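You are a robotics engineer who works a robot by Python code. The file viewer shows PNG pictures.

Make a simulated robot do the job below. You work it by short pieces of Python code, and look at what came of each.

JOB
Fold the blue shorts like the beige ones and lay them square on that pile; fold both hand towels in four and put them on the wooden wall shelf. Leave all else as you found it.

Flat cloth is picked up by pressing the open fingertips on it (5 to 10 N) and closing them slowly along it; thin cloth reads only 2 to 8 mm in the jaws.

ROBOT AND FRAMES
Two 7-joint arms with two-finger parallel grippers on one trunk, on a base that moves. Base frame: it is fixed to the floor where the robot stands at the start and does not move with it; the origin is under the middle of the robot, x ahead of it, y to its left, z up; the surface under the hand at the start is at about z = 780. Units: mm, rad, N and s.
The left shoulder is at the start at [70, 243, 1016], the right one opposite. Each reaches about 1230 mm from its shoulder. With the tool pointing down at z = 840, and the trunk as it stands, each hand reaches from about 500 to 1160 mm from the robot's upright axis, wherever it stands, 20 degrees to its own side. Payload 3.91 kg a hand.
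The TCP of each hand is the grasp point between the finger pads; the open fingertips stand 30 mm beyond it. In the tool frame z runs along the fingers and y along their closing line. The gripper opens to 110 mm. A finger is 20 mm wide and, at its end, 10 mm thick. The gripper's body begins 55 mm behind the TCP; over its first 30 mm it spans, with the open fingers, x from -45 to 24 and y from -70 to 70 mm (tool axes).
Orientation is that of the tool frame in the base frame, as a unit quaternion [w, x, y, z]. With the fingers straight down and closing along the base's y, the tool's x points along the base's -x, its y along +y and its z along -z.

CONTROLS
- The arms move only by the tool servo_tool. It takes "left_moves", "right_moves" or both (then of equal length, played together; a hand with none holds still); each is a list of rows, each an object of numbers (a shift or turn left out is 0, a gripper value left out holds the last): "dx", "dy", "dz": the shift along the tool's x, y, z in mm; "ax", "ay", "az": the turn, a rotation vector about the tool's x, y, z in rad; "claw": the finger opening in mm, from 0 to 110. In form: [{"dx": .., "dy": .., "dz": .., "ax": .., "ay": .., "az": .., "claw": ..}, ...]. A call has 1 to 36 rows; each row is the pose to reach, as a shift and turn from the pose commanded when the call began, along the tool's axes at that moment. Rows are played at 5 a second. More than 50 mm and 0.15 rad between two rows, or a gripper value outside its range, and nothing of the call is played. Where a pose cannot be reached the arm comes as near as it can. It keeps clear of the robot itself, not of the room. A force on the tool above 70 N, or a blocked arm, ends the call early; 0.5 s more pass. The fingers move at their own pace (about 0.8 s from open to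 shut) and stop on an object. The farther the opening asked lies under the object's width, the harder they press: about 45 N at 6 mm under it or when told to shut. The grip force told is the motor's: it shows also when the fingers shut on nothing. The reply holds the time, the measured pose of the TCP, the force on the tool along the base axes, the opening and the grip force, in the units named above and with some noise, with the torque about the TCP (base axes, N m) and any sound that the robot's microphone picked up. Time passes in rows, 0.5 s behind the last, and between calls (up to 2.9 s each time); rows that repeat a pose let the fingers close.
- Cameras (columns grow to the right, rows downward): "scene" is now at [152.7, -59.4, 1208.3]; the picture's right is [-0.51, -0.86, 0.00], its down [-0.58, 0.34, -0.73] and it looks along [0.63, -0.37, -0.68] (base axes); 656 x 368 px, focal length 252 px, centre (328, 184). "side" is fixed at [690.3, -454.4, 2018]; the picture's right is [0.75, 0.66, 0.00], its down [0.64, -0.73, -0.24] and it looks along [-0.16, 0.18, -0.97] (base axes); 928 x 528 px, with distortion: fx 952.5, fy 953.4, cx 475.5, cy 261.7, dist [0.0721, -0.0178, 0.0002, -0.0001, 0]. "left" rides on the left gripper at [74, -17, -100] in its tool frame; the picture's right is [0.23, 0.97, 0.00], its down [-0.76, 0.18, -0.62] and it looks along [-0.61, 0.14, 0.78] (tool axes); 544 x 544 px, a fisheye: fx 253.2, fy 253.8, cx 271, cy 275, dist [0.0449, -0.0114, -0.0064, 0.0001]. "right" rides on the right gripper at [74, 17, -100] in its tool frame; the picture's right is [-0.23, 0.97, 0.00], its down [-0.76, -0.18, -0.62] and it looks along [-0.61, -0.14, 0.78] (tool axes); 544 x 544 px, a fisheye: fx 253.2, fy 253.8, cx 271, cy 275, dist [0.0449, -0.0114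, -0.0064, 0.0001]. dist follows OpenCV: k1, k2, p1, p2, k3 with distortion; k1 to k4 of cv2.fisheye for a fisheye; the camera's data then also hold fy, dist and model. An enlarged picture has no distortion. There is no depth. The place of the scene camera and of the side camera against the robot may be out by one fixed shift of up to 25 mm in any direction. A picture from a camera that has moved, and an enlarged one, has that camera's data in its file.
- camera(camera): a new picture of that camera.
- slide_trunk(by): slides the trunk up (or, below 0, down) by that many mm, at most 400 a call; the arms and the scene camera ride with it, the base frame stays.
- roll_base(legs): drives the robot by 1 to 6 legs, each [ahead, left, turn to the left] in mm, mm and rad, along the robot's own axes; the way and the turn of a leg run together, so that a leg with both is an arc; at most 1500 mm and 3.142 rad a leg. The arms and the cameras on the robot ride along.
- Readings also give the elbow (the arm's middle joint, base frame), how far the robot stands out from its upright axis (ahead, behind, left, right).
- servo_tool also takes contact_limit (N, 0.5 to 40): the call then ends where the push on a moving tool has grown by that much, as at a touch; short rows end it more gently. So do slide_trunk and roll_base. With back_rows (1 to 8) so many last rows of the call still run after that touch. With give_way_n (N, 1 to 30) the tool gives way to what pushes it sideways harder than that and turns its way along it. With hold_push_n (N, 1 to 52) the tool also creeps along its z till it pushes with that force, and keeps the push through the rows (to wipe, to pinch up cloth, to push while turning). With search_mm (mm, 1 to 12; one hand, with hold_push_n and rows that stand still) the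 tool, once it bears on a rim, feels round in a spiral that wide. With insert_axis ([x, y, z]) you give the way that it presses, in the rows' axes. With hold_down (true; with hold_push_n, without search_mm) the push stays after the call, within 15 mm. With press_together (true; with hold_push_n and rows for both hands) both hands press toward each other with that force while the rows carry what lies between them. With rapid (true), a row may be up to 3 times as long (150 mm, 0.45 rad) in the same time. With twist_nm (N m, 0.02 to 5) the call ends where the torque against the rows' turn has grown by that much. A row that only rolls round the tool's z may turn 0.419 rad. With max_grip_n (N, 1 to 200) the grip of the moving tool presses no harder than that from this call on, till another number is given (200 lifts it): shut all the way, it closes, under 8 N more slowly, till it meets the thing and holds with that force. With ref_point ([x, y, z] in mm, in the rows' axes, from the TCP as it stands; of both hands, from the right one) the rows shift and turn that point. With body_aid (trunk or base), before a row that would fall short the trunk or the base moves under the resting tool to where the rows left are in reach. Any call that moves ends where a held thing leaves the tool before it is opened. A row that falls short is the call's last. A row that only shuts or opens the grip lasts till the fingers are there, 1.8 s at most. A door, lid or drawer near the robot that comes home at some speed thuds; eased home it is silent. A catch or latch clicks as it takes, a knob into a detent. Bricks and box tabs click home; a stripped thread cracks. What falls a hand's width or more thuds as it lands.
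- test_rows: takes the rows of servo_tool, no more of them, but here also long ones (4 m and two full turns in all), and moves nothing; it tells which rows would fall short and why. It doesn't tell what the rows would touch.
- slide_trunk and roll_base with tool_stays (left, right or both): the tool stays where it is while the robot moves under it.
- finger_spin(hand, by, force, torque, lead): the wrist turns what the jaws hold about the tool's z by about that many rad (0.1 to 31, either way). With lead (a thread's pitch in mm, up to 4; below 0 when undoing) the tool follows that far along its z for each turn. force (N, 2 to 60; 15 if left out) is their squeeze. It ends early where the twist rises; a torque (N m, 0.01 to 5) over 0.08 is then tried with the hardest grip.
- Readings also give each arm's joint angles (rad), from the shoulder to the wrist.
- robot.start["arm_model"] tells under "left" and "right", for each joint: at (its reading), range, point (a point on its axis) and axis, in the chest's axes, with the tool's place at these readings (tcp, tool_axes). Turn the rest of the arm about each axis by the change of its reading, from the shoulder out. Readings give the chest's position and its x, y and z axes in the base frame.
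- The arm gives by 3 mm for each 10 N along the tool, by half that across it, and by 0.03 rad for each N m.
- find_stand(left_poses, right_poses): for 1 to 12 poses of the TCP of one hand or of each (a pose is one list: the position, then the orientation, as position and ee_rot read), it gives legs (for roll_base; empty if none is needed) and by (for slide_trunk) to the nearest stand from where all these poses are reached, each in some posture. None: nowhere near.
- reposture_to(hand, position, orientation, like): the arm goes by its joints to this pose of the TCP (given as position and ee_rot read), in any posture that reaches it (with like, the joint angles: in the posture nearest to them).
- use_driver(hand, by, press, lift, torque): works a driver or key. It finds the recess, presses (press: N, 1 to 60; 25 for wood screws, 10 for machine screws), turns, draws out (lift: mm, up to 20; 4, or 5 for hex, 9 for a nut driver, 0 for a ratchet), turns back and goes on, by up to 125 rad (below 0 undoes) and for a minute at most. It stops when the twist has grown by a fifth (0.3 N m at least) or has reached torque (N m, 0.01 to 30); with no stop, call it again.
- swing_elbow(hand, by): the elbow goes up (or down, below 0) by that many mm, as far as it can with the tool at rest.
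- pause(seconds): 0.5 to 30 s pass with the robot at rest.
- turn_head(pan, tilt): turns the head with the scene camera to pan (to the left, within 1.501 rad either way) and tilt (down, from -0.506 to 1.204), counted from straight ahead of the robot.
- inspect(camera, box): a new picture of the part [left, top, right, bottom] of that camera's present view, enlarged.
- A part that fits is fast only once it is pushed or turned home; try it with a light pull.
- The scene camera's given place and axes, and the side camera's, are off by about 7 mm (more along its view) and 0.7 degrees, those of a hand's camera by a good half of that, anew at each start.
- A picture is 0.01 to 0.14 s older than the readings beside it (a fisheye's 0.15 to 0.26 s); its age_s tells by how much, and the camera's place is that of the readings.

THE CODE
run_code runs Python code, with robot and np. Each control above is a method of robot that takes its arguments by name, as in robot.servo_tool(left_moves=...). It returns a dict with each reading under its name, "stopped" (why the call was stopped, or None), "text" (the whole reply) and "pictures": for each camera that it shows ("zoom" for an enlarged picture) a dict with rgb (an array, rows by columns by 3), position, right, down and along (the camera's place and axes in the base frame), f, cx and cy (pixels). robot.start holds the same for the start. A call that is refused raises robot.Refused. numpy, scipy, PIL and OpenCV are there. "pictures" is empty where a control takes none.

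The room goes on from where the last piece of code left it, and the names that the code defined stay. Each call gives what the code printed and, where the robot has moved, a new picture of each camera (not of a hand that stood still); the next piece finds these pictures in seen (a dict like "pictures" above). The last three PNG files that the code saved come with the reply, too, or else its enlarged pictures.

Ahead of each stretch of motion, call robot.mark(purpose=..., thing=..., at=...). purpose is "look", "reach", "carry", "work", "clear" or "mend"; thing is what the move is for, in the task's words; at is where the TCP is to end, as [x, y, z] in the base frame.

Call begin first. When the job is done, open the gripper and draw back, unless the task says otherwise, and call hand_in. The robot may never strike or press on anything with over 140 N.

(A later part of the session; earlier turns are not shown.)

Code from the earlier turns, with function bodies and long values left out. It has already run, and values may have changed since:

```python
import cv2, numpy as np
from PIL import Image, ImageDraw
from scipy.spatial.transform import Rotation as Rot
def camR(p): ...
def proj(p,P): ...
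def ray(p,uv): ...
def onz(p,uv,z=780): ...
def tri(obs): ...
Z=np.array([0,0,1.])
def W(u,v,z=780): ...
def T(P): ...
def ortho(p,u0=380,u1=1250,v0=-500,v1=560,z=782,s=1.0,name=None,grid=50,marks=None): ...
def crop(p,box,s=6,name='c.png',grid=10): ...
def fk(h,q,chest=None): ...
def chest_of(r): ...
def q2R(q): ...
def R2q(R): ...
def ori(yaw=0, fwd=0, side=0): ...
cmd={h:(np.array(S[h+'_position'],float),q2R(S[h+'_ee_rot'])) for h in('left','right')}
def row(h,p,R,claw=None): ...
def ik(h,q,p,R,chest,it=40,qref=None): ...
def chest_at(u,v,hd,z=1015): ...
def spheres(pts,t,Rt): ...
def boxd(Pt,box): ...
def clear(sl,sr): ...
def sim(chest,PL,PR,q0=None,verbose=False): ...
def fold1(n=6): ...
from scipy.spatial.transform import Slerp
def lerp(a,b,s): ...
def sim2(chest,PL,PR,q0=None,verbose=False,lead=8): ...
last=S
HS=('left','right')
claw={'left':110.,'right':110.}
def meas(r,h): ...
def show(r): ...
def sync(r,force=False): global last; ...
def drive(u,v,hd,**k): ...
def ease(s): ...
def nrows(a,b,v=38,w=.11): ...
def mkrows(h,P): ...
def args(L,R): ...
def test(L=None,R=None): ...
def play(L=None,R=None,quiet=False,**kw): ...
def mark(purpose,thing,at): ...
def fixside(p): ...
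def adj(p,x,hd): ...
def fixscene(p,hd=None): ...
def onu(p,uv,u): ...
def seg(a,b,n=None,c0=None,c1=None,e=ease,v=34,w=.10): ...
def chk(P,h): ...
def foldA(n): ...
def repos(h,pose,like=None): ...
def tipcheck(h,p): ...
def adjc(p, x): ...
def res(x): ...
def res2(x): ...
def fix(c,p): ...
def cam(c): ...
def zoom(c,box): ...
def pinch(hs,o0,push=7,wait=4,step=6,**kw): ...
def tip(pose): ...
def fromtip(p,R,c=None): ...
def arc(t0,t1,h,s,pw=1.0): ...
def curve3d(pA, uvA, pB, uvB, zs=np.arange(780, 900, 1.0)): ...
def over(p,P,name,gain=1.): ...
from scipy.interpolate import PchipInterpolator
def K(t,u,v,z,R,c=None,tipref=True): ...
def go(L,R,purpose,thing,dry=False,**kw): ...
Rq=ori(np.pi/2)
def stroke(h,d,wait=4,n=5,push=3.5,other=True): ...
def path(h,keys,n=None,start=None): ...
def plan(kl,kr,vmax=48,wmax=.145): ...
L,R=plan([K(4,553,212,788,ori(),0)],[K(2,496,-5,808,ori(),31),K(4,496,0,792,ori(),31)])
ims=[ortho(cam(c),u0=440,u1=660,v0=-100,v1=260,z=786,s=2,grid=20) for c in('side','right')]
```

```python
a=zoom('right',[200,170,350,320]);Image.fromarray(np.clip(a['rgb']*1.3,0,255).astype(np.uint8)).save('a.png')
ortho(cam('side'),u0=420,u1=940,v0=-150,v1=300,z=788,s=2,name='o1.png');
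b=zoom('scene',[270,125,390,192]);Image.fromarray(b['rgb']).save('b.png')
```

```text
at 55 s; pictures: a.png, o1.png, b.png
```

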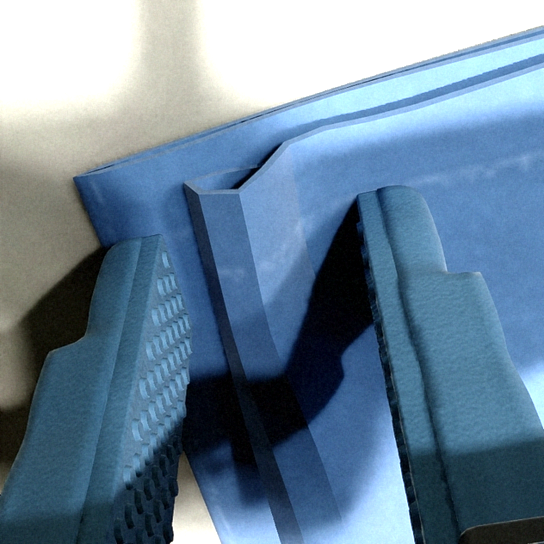

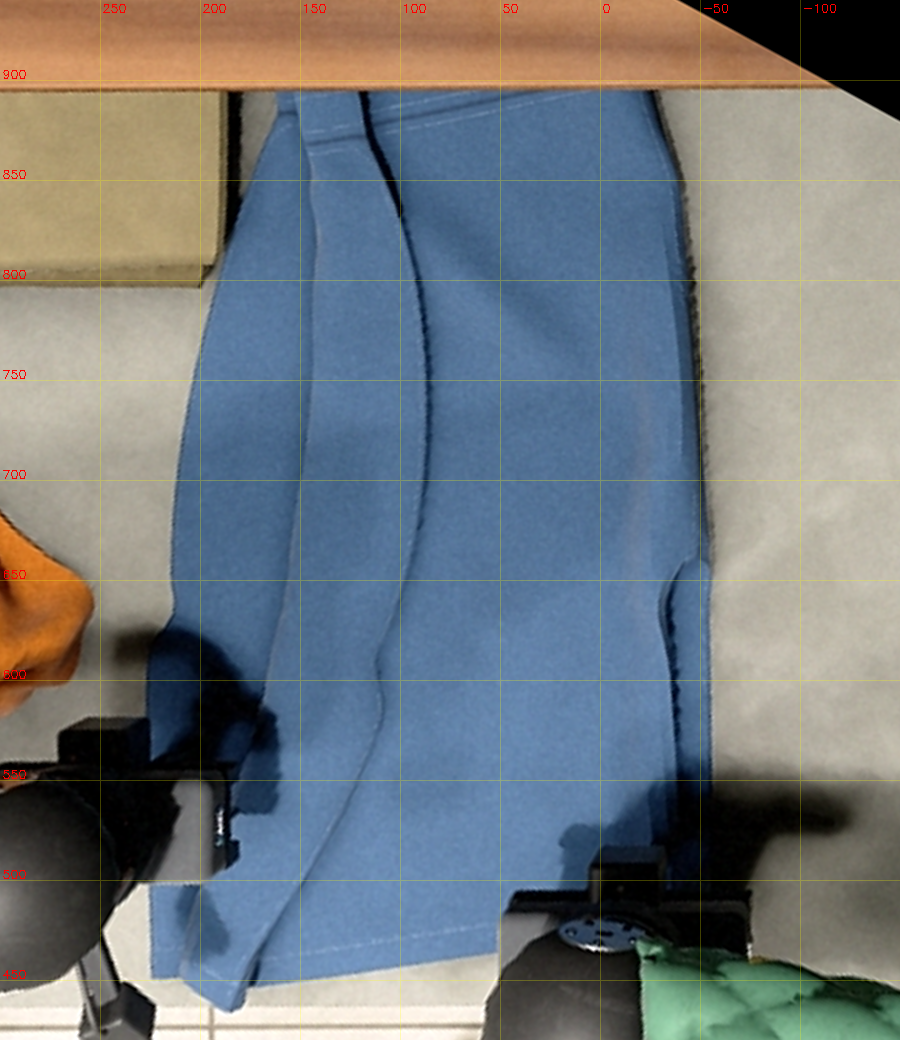

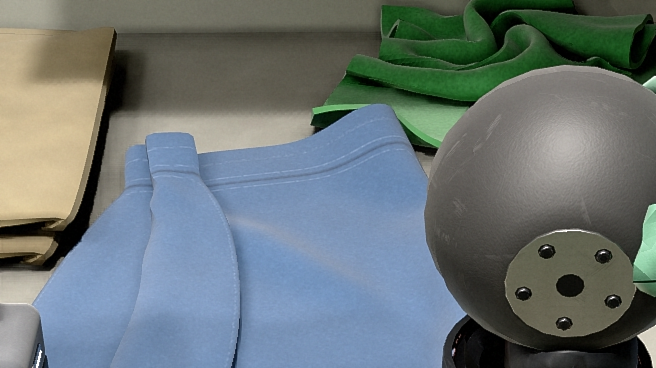

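```python
def ori2(yaw=0,fwd=0,side=0): return Rot.from_rotvec(Z*yaw).as_matrix()@ori(0,fwd,side)
Rw=ori2(.12,.45)
def hangkeys(tl,tr,Rl0,Rr0,steps):
    # steps: (time, Mu, Mv, z, theta, fwd of left, side)
    d=np.hypot(*(tl-tr)[:2])/2;th0=np.arctan2(*(tl-tr)[1::-1]);kl=[];kr=[]
    for t,mu,mv,z,th,f,sd,sl in steps:
        e=np.array([np.cos(th),np.sin(th)])*(d-sl)
        kl.append(K(t,mu+e[0],mv+e[1],z,ori2(.12+(th-th0)*.92,f,sd),0));kr.append(K(t,mu-e[0],mv-e[1],z,ori2((th-th0),0,sd),0))
    return kl,kr
tl=np.array([908,-2,787.]);tr=np.array([495,-28,785.])
st=[(3,690,-25,815,.1,.45,0,1),(6,665,-55,865,.3,.45,0,2),(9,665,-75,925,.6,.35,0,2),(12,690,-75,990,.95,.2,0,2),(15,735,-60,1060,1.3,.1,0,2),(18,780,-50,1110,1.57,0,0,2),
    (23,720,-50,1000,1.57,0,0,2),(27,620,-50,880,1.57,0,.2,2),(31,500,-50,800,1.57,0,.4,2)]
kl,kr=hangkeys(tl,tr,None,None,st)
PL=[(k[1],k[2]) for k in [K(0,*tl,Rw)]+kl];PR=[(k[1],k[2]) for k in [K(0,*tr,ori())]+kr]
print(sim2(chest_of(last),PL,PR,last,verbose=True))
L,R=plan([K(3,556,210,822,ori(),0),K(10,770,70,850,ori2(.08,.3),31),K(14,880,5,825,Rw,31),K(16,893,-1,812,Rw,31)],None)
r=go(L,None,'reach','blue shorts')
ortho(cam('left'),u0=800,u1=1020,v0=-120,v1=180,z=789,s=3,grid=20,name='c.png');
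```

```text
l [ 1.58  0.61 -1.64  1.56  1.13 -1.42  1.38] [ 604.  440. 1013.] 0 r [ 1.77  0.46 -1.79  2.15  1.65 -1.36  1.4 ] [ 376. -503. 1109.] 0 [195.  99.  50. 202.]
l [ 1.6   0.61 -1.62  1.58  1.15 -1.47  1.42] [ 603.  441. 1026.] 0 r [ 1.8   0.51 -1.77  2.19  1.69 -1.38  1.35] [ 358. -521. 1125.] 0 [202.  81.  78. 215.]
l [ 1.66  0.61 -1.6   1.65  1.19 -1.62  1.62] [ 601.  445. 1051.] 0 r [ 1.86  0.66 -1.73  2.24  1.76 -1.44  1.04] [ 292. -580. 1142.] 0 [200.  68. 128. 240.]
l [ 1.72  0.64 -1.56  1.65  1.36 -1.77  1.84] [ 593.  462. 1081.] 0 r [ 1.9   0.79 -1.68  2.16  1.84 -1.54  0.56] [ 237. -619. 1149.] 0 [209.  45. 192. 243.]
l [ 1.81  0.72 -1.55  1.64  1.59 -1.84  2.1 ] [ 572.  501. 1115.] 0 r [ 1.92  0.77 -1.62  1.94  1.87 -1.65  0.03] [ 240. -614. 1158.] 0 [226.  10. 219. 243.]
l [ 1.93  0.79 -1.59  1.62  1.77 -1.87  2.37] [ 544.  539. 1156.] 0 r [ 1.93  0.63 -1.59  1.61  1.88 -1.75 -0.49] [ 296. -563. 1182.] 0 [240.  11. 246. 249.]
l [ 2.03  0.82 -1.63  1.6   1.89 -1.84  2.58] [ 522.  559. 1185.] 0 r [ 1.96  0.45 -1.61  1.25  1.87 -1.8  -0.93] [ 354. -488. 1207.] 0 [254.  50. 265. 256.]
l [ 1.96  0.92 -1.68  1.85  1.85 -1.7   2.71] [ 508.  602. 1144.] 0 r [ 1.88  0.58 -1.65  1.55  1.83 -1.67 -0.8 ] [ 319. -549. 1162.] 0 [254.  75. 244. 316.]
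l [ 1.85  0.98 -1.75  2.05  1.92 -1.62  2.82] [ 502.  626. 1097.] 0 r [ 1.78  0.69 -1.7   1.77  1.89 -1.67 -0.7 ] [ 290. -591. 1107.] 0 [253. 162. 151. 397.]
l [ 1.78  1.01 -1.84  2.23  2.   -1.51  2.93] [ 497.  638. 1069.] 0 r [ 1.7   0.79 -1.76  1.97  1.95 -1.67 -0.61] [ 250. -627. 1066.] 0 [253. 262.  61. 481.]
[  0.138   0.068 195.278  10.124  49.552 202.343]
left (np.float64(46.7), np.float64(0.058), 16)
TEST every row is in reach
err,limit,arms,shelf,table,wall [  0.03   0.18  94.35  82.9   57.6  217.34]
left uvz [881.1  -1.6 837.7] z-axis [ 0.44  0.06 -0.9 ] y-axis [-0.12  0.99  0.  ] F [0.0, 0.1, -0.1] open 31.6 grip 0.1 q [ 1.62  0.64 -1.64  1.63  1.15 -1.45  1.41] elbow [ 597.  451. 1034.]
right uvz [494.7 -28.  814.5] z-axis [ 0.01  0.   -1.  ] y-axis [0. 1. 0.] F [1.0, 0.2, 3.4] open 30.8 grip 0.8 q [ 1.78  0.45 -1.79  2.17  1.64 -1.36  1.43] elbow [ 376. -505. 1111.]
base [-53.  72.] -0.266 chest z 1012.2 stopped: None t 58.8
{"left joints allow a turn about the tool's z of": [4.363, -2.793]}
at 59 s; pictures: scene, left, side, c.png
```

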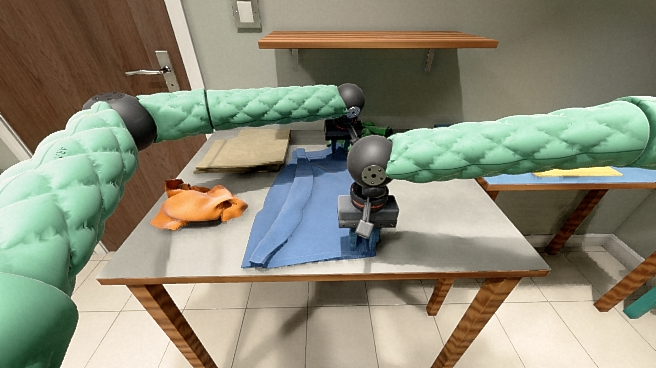

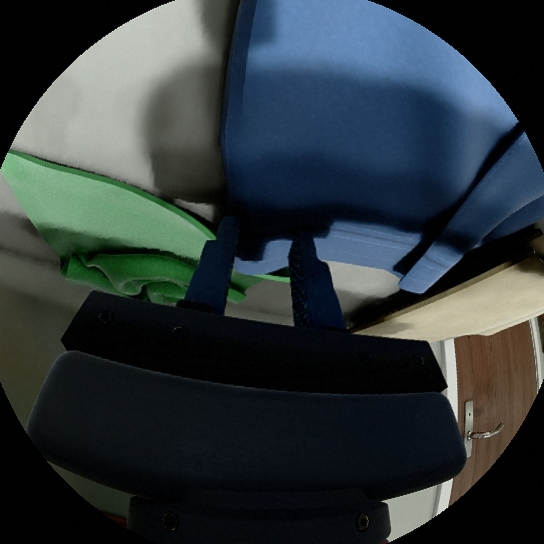

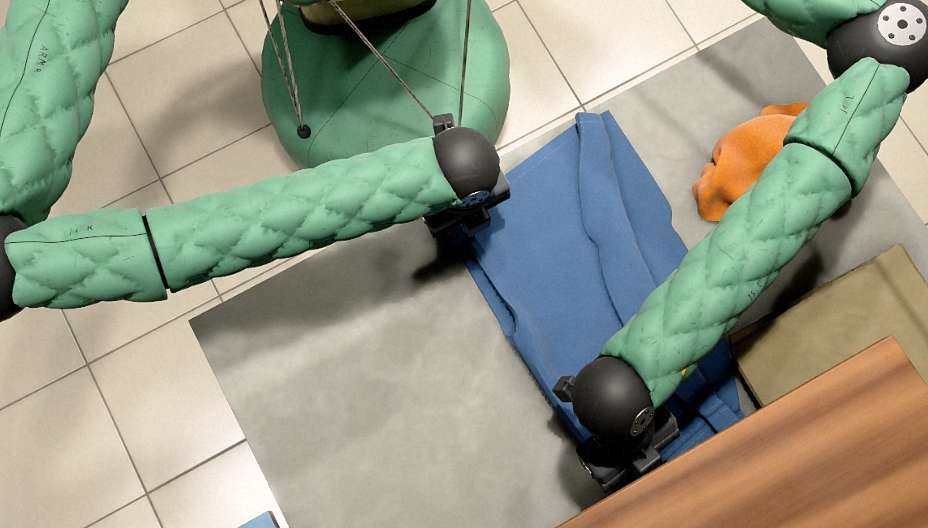

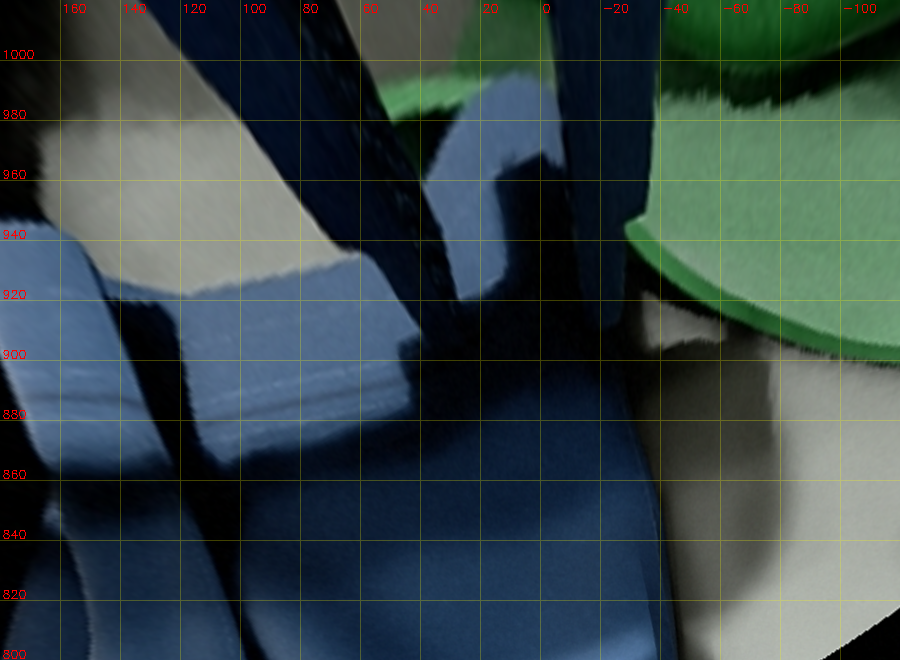

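```python
sync(last,True)
tr=T(tip(cmd['right']))
L,R=plan([K(3,895,-2,798,Rw,31)],[K(3,tr[0],tr[1],tr[2]-.8,ori(0,0,.07),31)])
mark('reach','blue shorts',L[-1][0]);play(L,R,quiet=True)
def pinch(hs,o0,push=8,wait=5,n=3,**kw):
    cl=[o0]*wait+list(np.linspace(o0,0,n+1)[1:])
    P={h:[(cmd[h][0],cmd[h][1],c) for c in cl] for h in hs}
    return play(P.get('left'),P.get('right'),hold_push_n=push,**kw)
r=pinch(HS,31,wait=6)
a=zoom('right',[215,170,335,290]);b=zoom('left',[205,170,325,290])
Image.fromarray(np.hstack([np.clip(a['rgb']*1.4,0,255),np.clip(255*(b['rgb']/255)**.55,0,255)]).astype(np.uint8)).save('a.png')
```

```text
resync left 8.6 0.007
left uvz [887.   -2.7 818. ] z-axis [ 0.44  0.05 -0.9 ] y-axis [-0.12  0.99 -0.  ] F [-0.9, -0.2, 8.7] open 7.8 grip 30.7 q [ 1.59  0.64 -1.63  1.61  1.13 -1.43  1.41] elbow [ 597.  449. 1021.]
right uvz [495.  -29.7 813.8] z-axis [-0.    0.07 -1.  ] y-axis [0.   1.   0.07] F [2.5, -0.5, 8.0] open 3.9 grip 14.5 q [ 1.76  0.48 -1.77  2.17  1.65 -1.32  1.4 ] elbow [ 368. -520. 1097.]
base [-53.  72.] -0.266 chest z 1012.3 stopped: None t 67.5
{'left_mean force': [-0.93, -0.07, 7.76], 'right_mean force': [1.93, -0.41, 7.95], "left joints allow a turn about the tool's z of": [4.363, -2.793], "right joints allow a turn about the tool's z of": [1.571, -4.363]}
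at 68 s; pictures: scene, right, left, side, a.png
```

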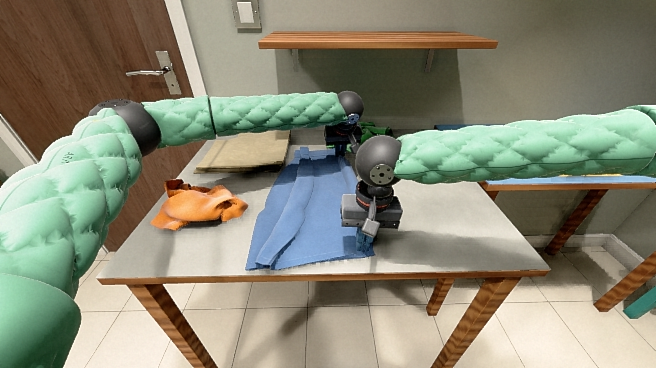

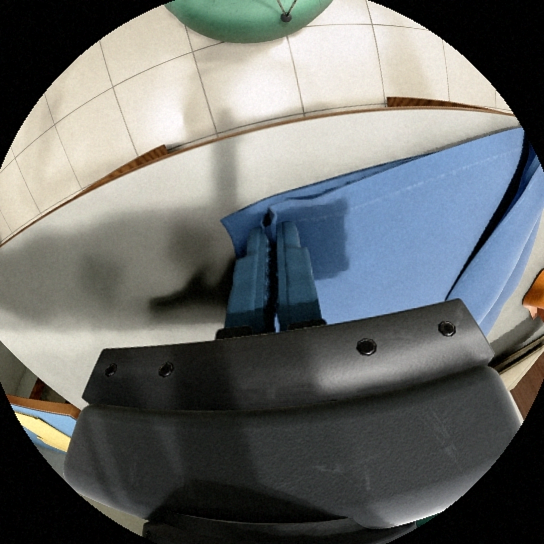

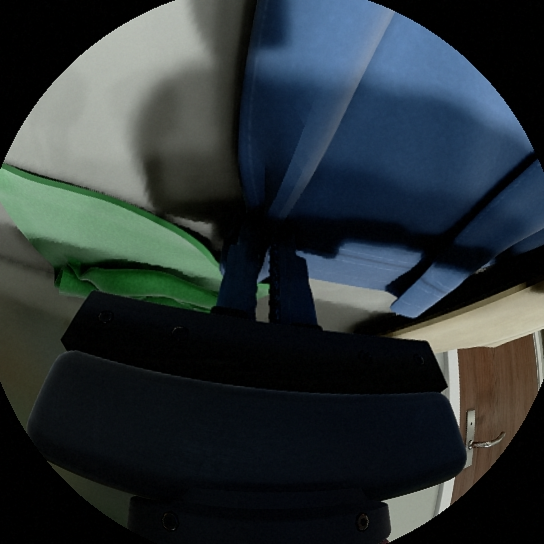

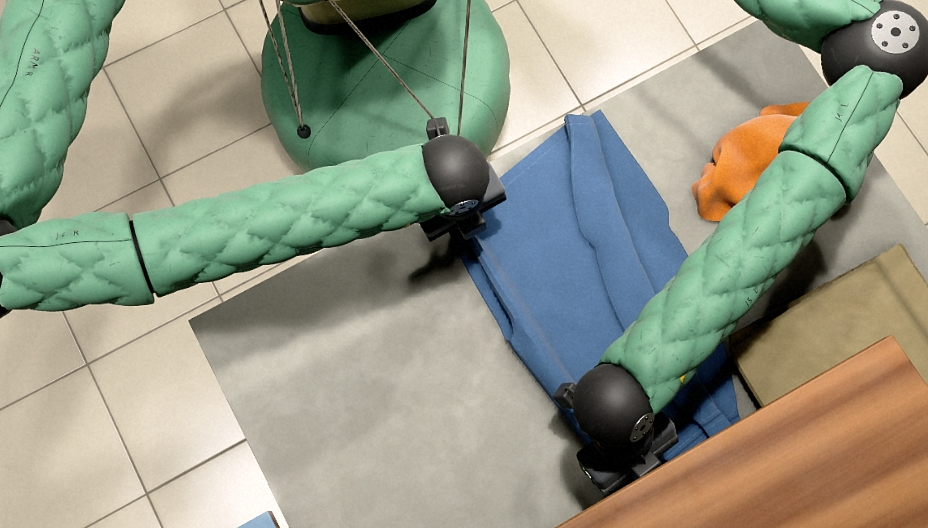

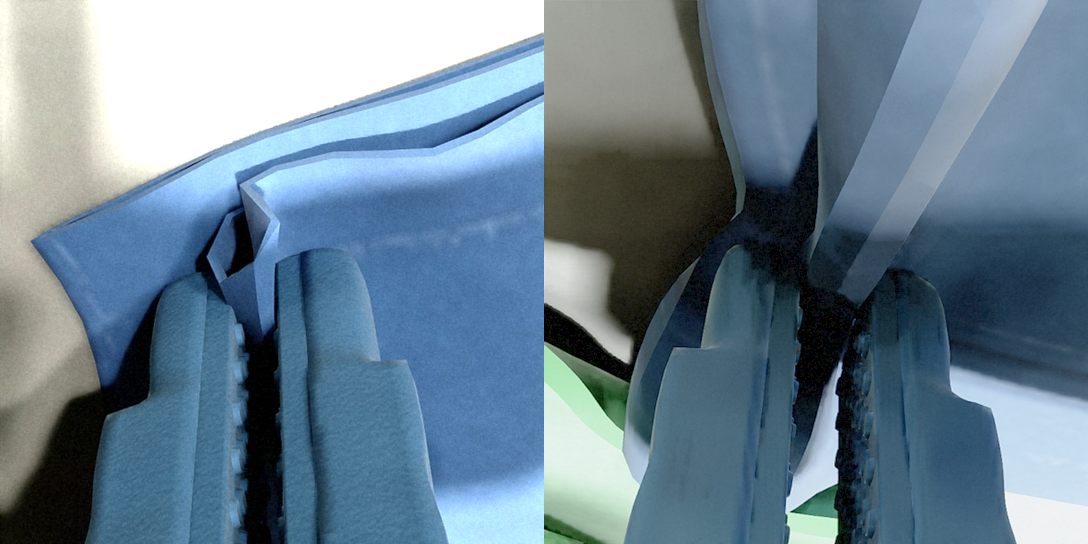

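```python
cmd['right']=meas(last,'right')
R=[fromtip(W(495,-30,787),ori(0,0,.08),20),fromtip(W(494,-36,793),ori(0,0,.09),34),fromtip(W(493,-40,794),ori(0,0,.1),34),fromtip(W(493,-40,792),ori(0,0,.105),34)]
mark('mend','blue shorts',R[-1][0]);r=play(None,R)
a=zoom('right',[190,160,350,320]);Image.fromarray(np.clip(a['rgb']*1.3,0,255).astype(np.uint8)).save('a.png')
ortho(cam('right'),u0=440,u1=580,v0=-100,v1=60,z=784,s=5,grid=10,name='c.png');
```

```text
left uvz [887.2  -2.8 818. ] z-axis [ 0.44  0.05 -0.9 ] y-axis [-0.12  0.99 -0.  ] F [-0.6, -0.2, 8.6] open 7.8 grip 30.4 q [ 1.6   0.64 -1.63  1.61  1.13 -1.43  1.41] elbow [ 597.  449. 1022.]
right uvz [492.3 -43.  818.8] z-axis [ 0.   0.1 -1. ] y-axis [-0.   1.   0.1] F [0.4, -0.1, -0.1] open 33.9 grip 0.0 q [ 1.75  0.52 -1.76  2.19  1.65 -1.31  1.38] elbow [ 354. -537. 1094.]
base [-53.  72.] -0.266 chest z 1012.3 stopped: None t 68.7
{"right joints allow a turn about the tool's z of": [1.571, -4.363]}
at 69 s; pictures: scene, right, side, a.png, c.png
```

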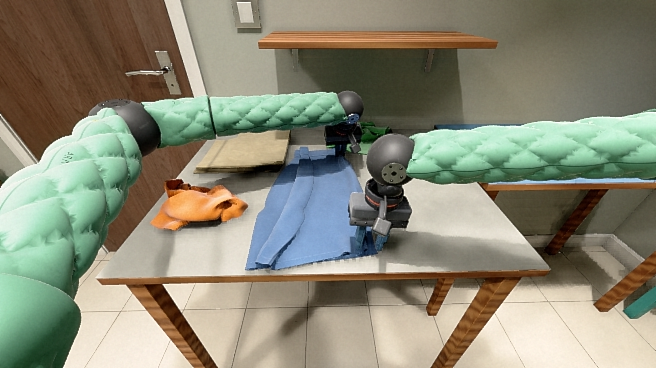

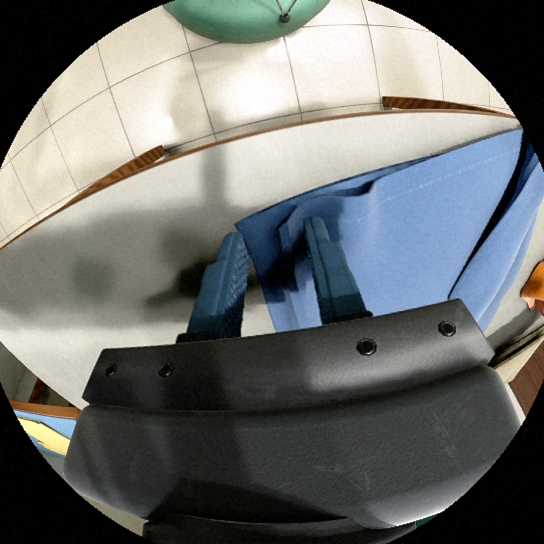

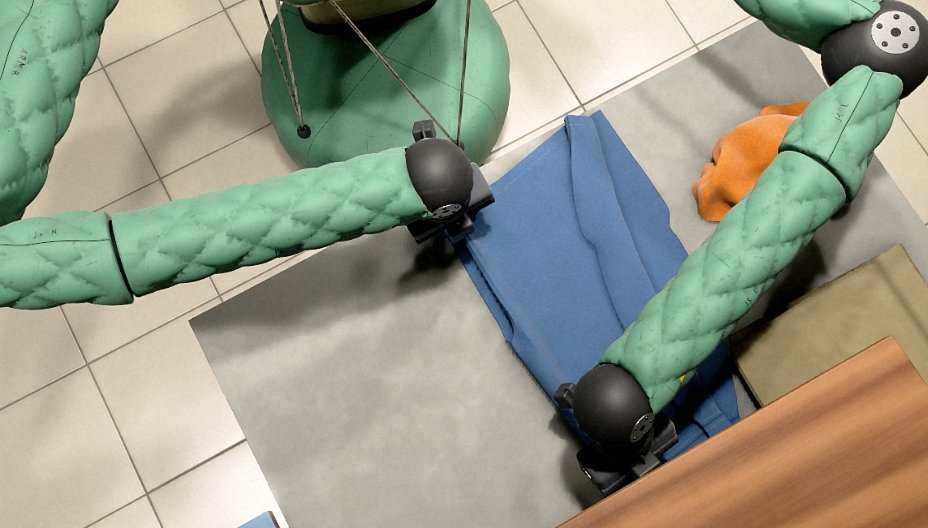

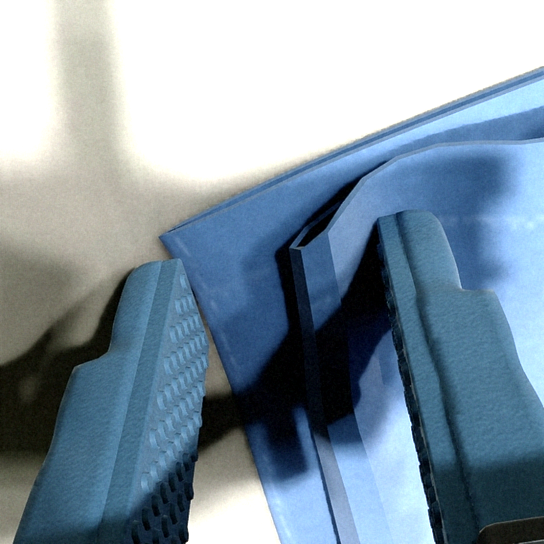

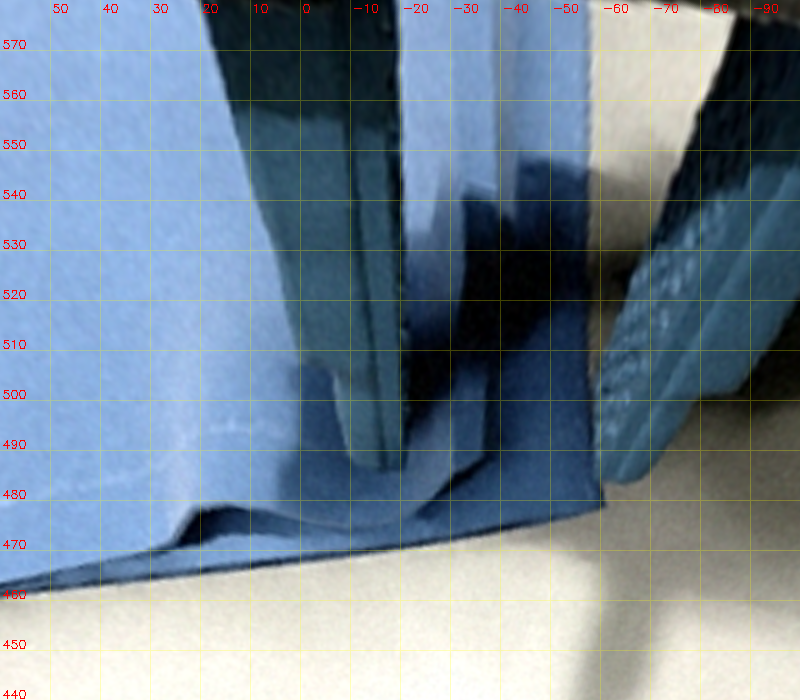

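```python
cmd['right']=meas(last,'right')
R=[fromtip(W(496,-42,794),ori(0,0,.1),40),fromtip(W(499,-43,793),ori(0,0,.1),40),fromtip(W(499,-43,786),ori(0,0,.1),40)]
mark('mend','blue shorts',R[-1][0]);play(None,R,quiet=True)
t0=tip(cmd['right'])
R=[fromtip(t0,ori(0,0,.1),40)]*5+[fromtip(t0,ori(0,0,a),c) for c,a in((35,.108),(30,.122),(25,.14),(20,.165),(15,.2),(8,.25),(0,.28),(0,.28))]
r=play(None,R,hold_push_n=8)
a=zoom('right',[205,160,345,300]);Image.fromarray(np.clip(a['rgb']*1.3,0,255).astype(np.uint8)).save('a.png')
```

```text
left uvz [887.   -2.9 818. ] z-axis [ 0.44  0.05 -0.9 ] y-axis [-0.12  0.99 -0.  ] F [0.0, -0.3, 8.0] open 7.8 grip 30.4 q [ 1.59  0.63 -1.63  1.61  1.13 -1.43  1.41] elbow [ 597.  449. 1021.]
right uvz [499.6 -50.9 812.7] z-axis [ 0.    0.28 -0.96] y-axis [-0.01  0.96  0.28] F [0.4, 0.0, 10.4] open 8.2 grip 15.9 q [ 1.67  0.61 -1.7   2.19  1.66 -1.19  1.29] elbow [ 327. -572. 1055.]
base [-53.  72.] -0.266 chest z 1012.3 stopped: None t 73.4
{"right joints allow a turn about the tool's z of": [1.745, -4.189]}
at 73 s; pictures: scene, right, side, a.png
```

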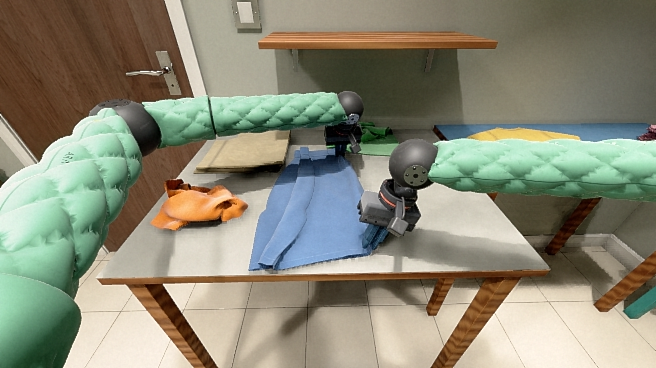

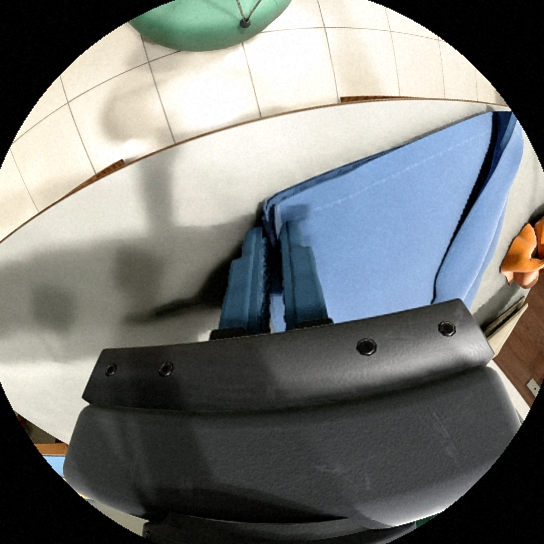

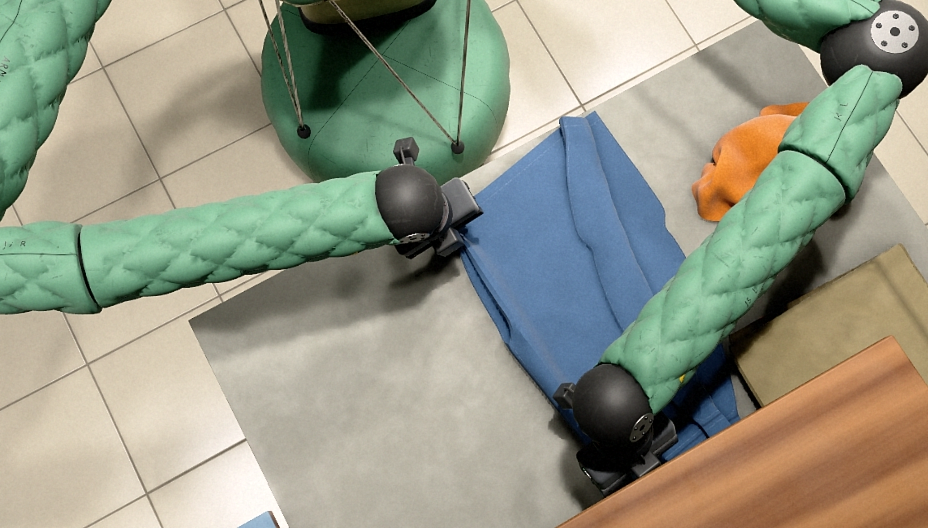

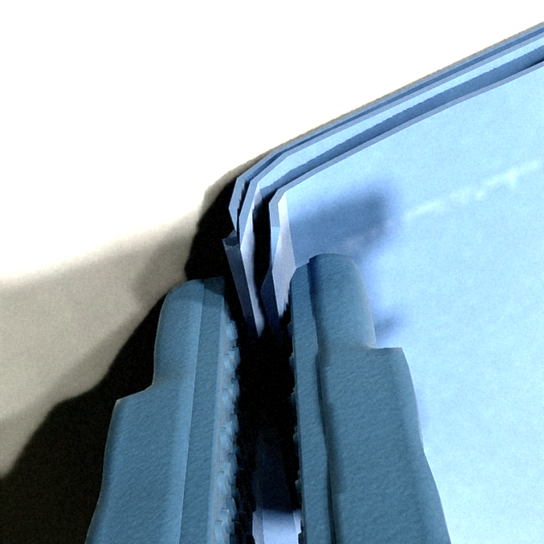

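```python
cmd['left']=meas(last,'left');tl=T(tip(cmd['left']));print(tl)
def ori3(yaw,fwd,side):
    # roll (side) about the horizontal ridge line after the forward lean
    return Rot.from_rotvec(Z*yaw).as_matrix()@ori(0,fwd,side)
L=[fromtip(W(tl[0],tl[1],tl[2]-1),Rw,31),fromtip(W(tl[0],tl[1],tl[2]-1),Rw,31),fromtip(W(tl[0]-2,tl[1]-3,tl[2]+10),ori3(.14,.45,.05),36),fromtip(W(tl[0]-5,tl[1]-12,tl[2]+16),ori3(.16,.45,.1),40)]
mark('mend','blue shorts',L[-1][0]);r=play(L,None)
a=zoom('left',[185,160,345,320]);Image.fromarray(np.clip(255*(a['rgb']/255)**.55,0,255).astype(np.uint8)).save('a.png')
im=ortho(cam('left'),u0=820,u1=980,v0=-100,v1=60,z=786,s=5,grid=10);Image.fromarray((255*(im/255)**.55).astype(np.uint8)).save('c.png')
```

```text
[900.081  -1.299 791.053]
left uvz [882.4 -18.4 830. ] z-axis [ 0.41  0.16 -0.9 ] y-axis [-0.15  0.98  0.1 ] F [0.1, -0.4, 0.2] open 39.8 grip 0.1 q [ 1.62  0.57 -1.65  1.57  1.15 -1.54  1.41] elbow [ 606.  417. 1033.]
right uvz [499.6 -51.  812.7] z-axis [ 0.    0.28 -0.96] y-axis [-0.01  0.96  0.28] F [0.1, 0.6, 10.3] open 8.2 grip 15.8 q [ 1.67  0.61 -1.7   2.19  1.66 -1.19  1.29] elbow [ 327. -571. 1056.]
base [-53.  72.] -0.266 chest z 1012.3 stopped: None t 76.3
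{"left joints allow a turn about the tool's z of": [4.363, -2.094]}
at 76 s; pictures: scene, left, side, a.png, c.png
```

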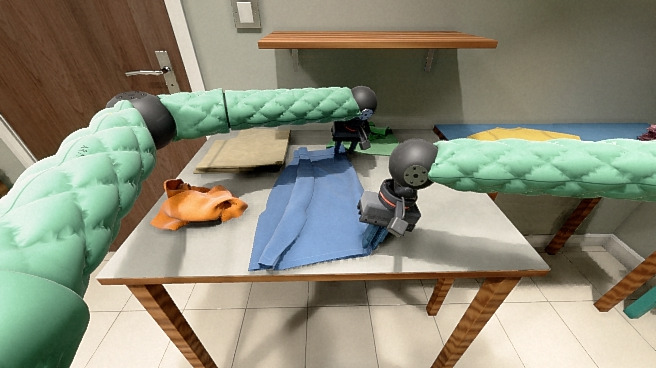

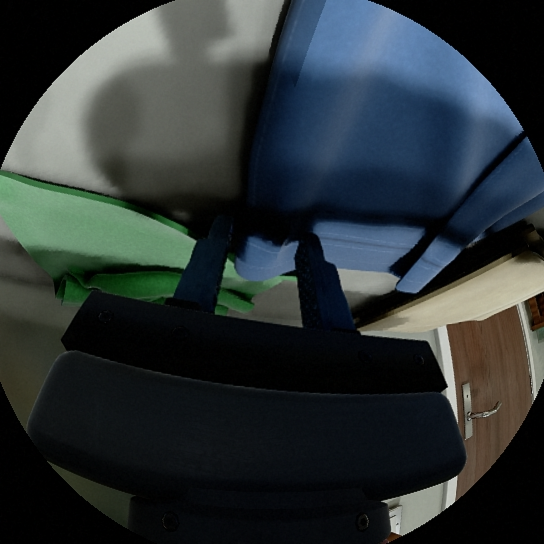

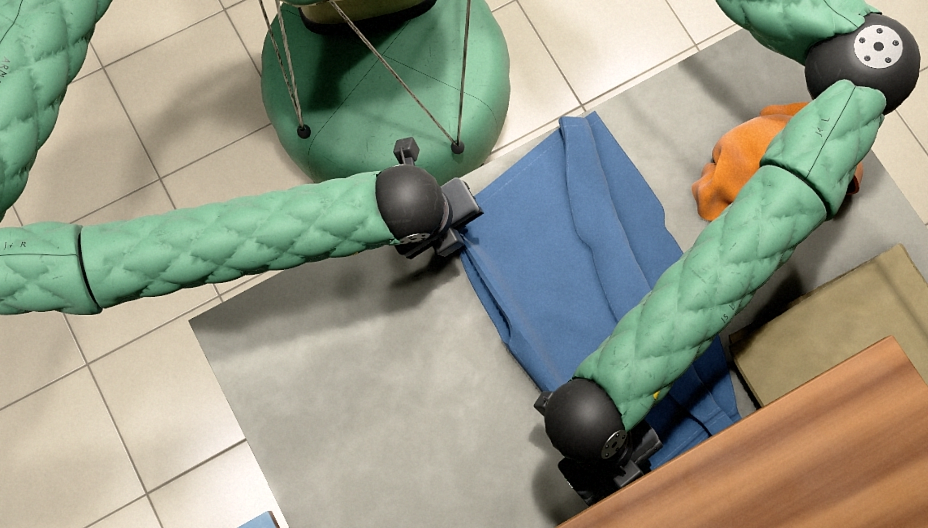

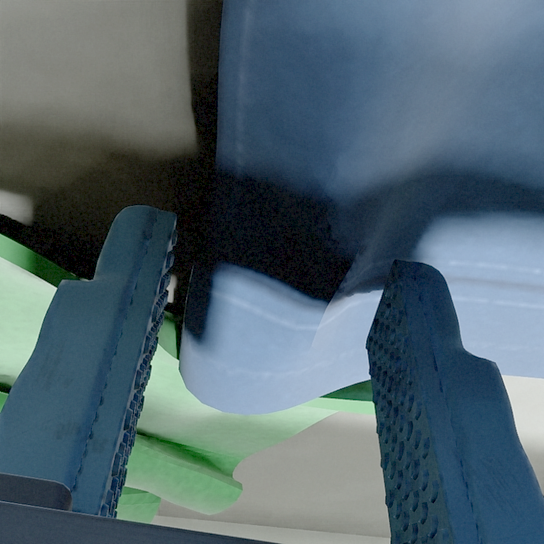

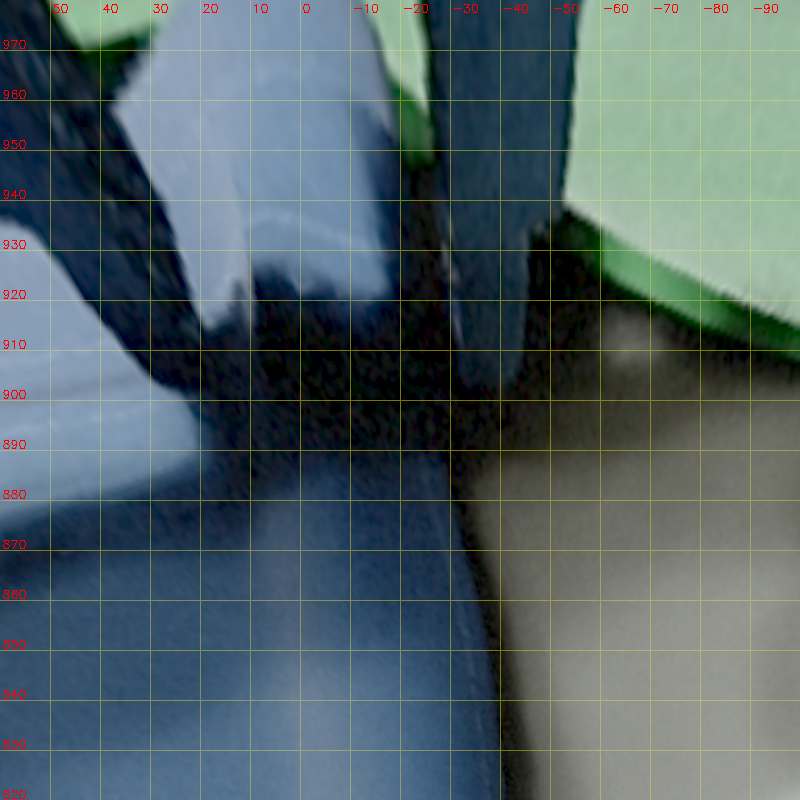

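```python
cmd['left']=meas(last,'left')
L=[fromtip(W(894,-14.5,797),ori3(.16,.45,.1),40),fromtip(W(893,-14.5,791),ori3(.16,.45,.1),40)]
mark('mend','blue shorts',L[-1][0]);play(L,None,quiet=True)
t0=tip(cmd['left'])
ROLL=((35,.108),(30,.122),(25,.14),(20,.165),(15,.2),(8,.25),(0,.28),(0,.28))
L=[fromtip(t0,ori3(.16,.45,.1),40)]*5+[fromtip(t0,ori3(.16,.45,a),c) for c,a in ROLL]
r=play(L,None,hold_push_n=8)
a=zoom('left',[195,160,335,300]);Image.fromarray(np.clip(255*(a['rgb']/255)**.55,0,255).astype(np.uint8)).save('a.png')
```

```text
left uvz [884.9 -23.  813.8] z-axis [ 0.4   0.31 -0.86] y-axis [-0.16  0.95  0.27] F [1.3, -0.7, 11.1] open 8.2 grip 14.2 q [ 1.62  0.51 -1.7   1.51  1.12 -1.66  1.36] elbow [ 613.  381. 1035.]
right uvz [499.6 -51.  812.7] z-axis [ 0.    0.28 -0.96] y-axis [-0.01  0.96  0.28] F [1.2, 0.6, 10.1] open 8.2 grip 15.4 q [ 1.67  0.61 -1.7   2.19  1.66 -1.19  1.29] elbow [ 327. -571. 1055.]
base [-53.  72.] -0.266 chest z 1012.3 stopped: None t 80.2
{"left joints allow a turn about the tool's z of": [4.363, -1.745]}
at 80 s; pictures: scene, left, side, a.png
```

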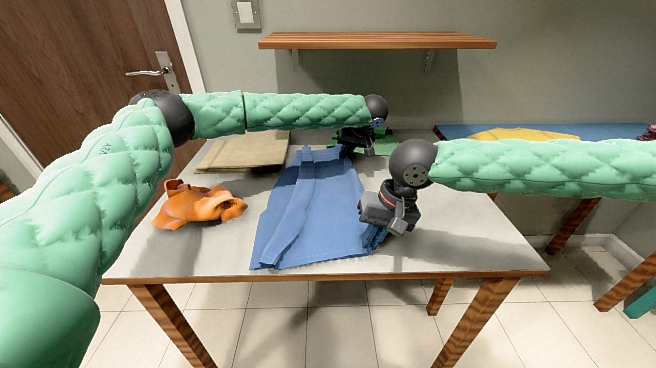

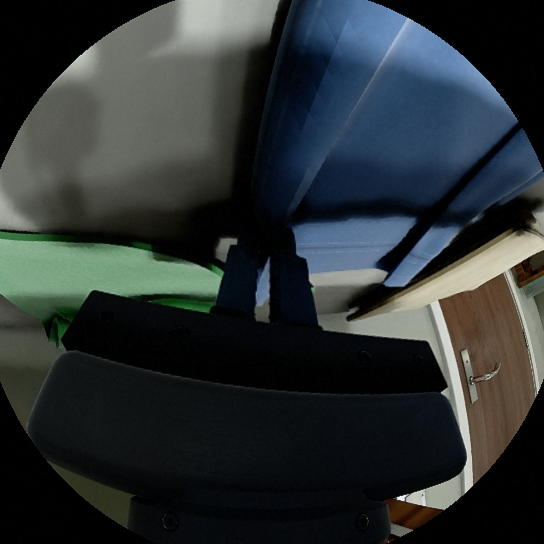

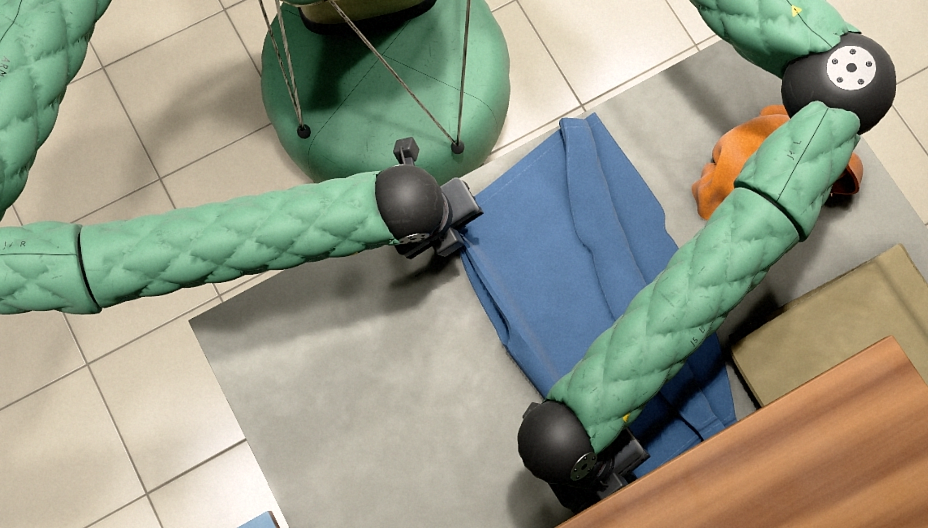

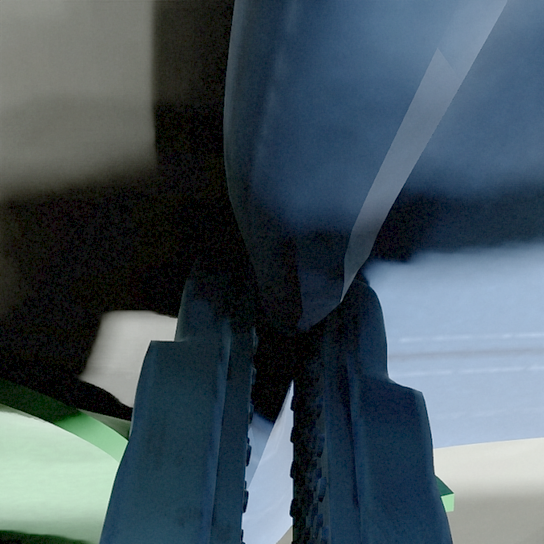

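```python
for h in HS: cmd[h]=(meas(last,h)[0]+cmd[h][1][:,2]*2.5,cmd[h][1])
tl=T(tip(meas(last,'left')));tr=T(tip(meas(last,'right')));print(tl,tr)
d=np.hypot(*(tl-tr)[:2])/2;th0=np.arctan2(*(tl-tr)[1::-1]);print(d,th0)
def hk(steps):
    kl=[];kr=[]
    for t,mu,mv,z,th,f,sd,sl in steps:
        e=np.array([np.cos(th),np.sin(th)])*(d-sl)
        kl.append(K(t,mu+e[0],mv+e[1],z,ori3(.16+(th-th0)*.86,f,sd),0));kr.append(K(t,mu-e[0],mv-e[1],z,ori3((th-th0)*1.04,0,sd),0))
    return kl,kr
st=[(3,692,-35,815,.1,.45,.28,0),(6,665,-60,865,.3,.45,.2,0),(9,655,-80,925,.6,.35,.1,0),(12,675,-80,990,.95,.2,0,0),(15,715,-65,1060,1.3,.08,0,0),(19,770,-50,1118,1.571,0,0,0)]
L,R=plan(*hk(st),vmax=40,wmax=.12)
r=go(L,R,'work','blue shorts')
```

```text
[896.747 -13.537 787.919] [499.694 -42.677 783.883]
199.06032938222884 0.07326013569626184
left (np.float64(29.0), np.float64(0.111), 21)
right (np.float64(39.8), np.float64(0.118), 21)
TEST every row is in reach
err,limit,arms,shelf,table,wall [  0.06   0.21 187.6   25.37  48.58 208.91]
left uvz [ 769.2  148.7 1145.2] z-axis [ 0.  0. -1.] y-axis [-0.99  0.12 -0.  ] F [-0.2, -1.5, -1.3] open 7.0 grip 9.3 q [ 2.11  0.84 -1.7   1.64  1.94 -1.81  2.54] elbow [ 503.  563. 1210.]
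right uvz [ 768.8 -251.1 1145.8] z-axis [ 0.  0. -1.] y-axis [-1.    0.01 -0.  ] F [0.2, 0.7, -1.7] open 7.8 grip 14.2 q [ 1.96  0.46 -1.56  1.31  1.86 -1.82 -0.93] elbow [ 346. -503. 1205.]
base [-53.  72.] -0.266 chest z 1012.6 stopped: None t 85.0
{"left joints allow a turn about the tool's z of": [5.585, -0.524], "right joints allow a turn about the tool's z of": [4.189, -2.094]}
at 85 s; pictures: scene, right, left, side
```

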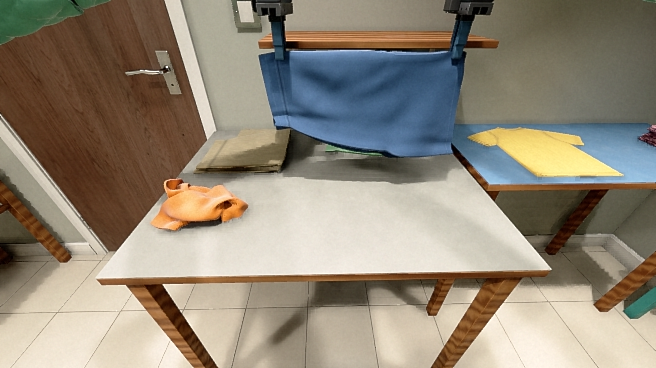

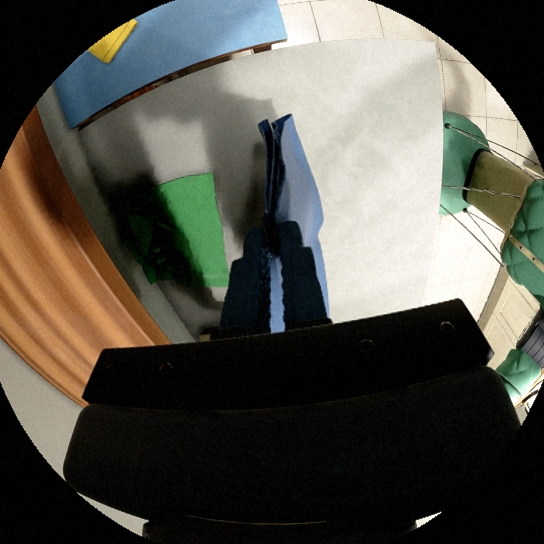

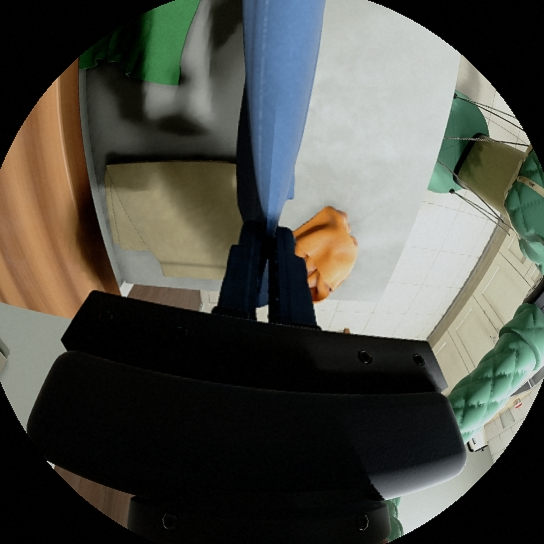

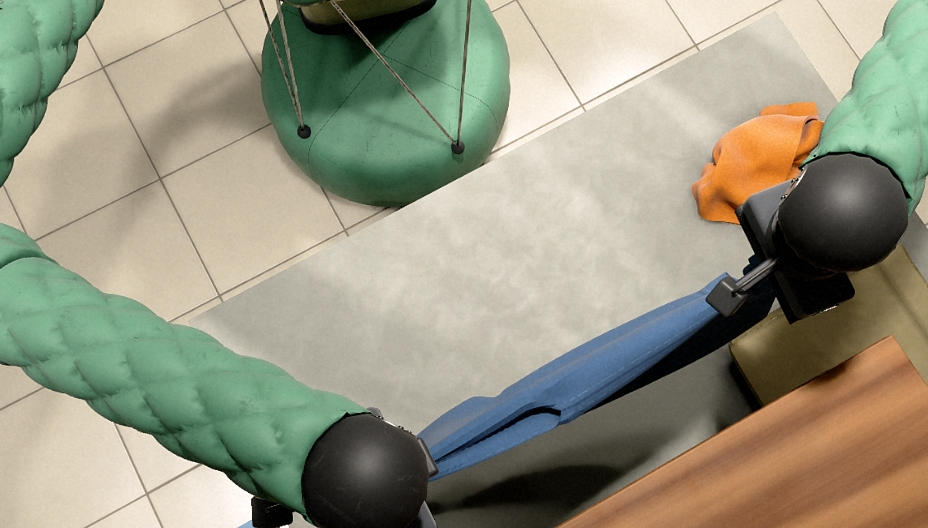

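```python
a=zoom('scene',[245,35,480,167]);Image.fromarray(np.clip(a['rgb']*1.3,0,255).astype(np.uint8)).save('a.png')
b=zoom('right',[215,90,355,250]);Image.fromarray(np.clip(b['rgb']*1.3,0,255).astype(np.uint8)).save('b.png')
SCh=cam('scene');print(onu(SCh,[(259,54),(275,124),(330,143),(395,157),(451,154),(466,52)],769))
```

```text
[[ 769.     199.332 1127.501]
 [ 769.     183.7    959.365]
 [ 769.      36.518  901.906]
 [ 769.    -154.499  854.71 ]
 [ 769.    -317.676  863.033]
 [ 769.    -275.255 1130.303]]
at 87 s; pictures: a.png, b.png
```

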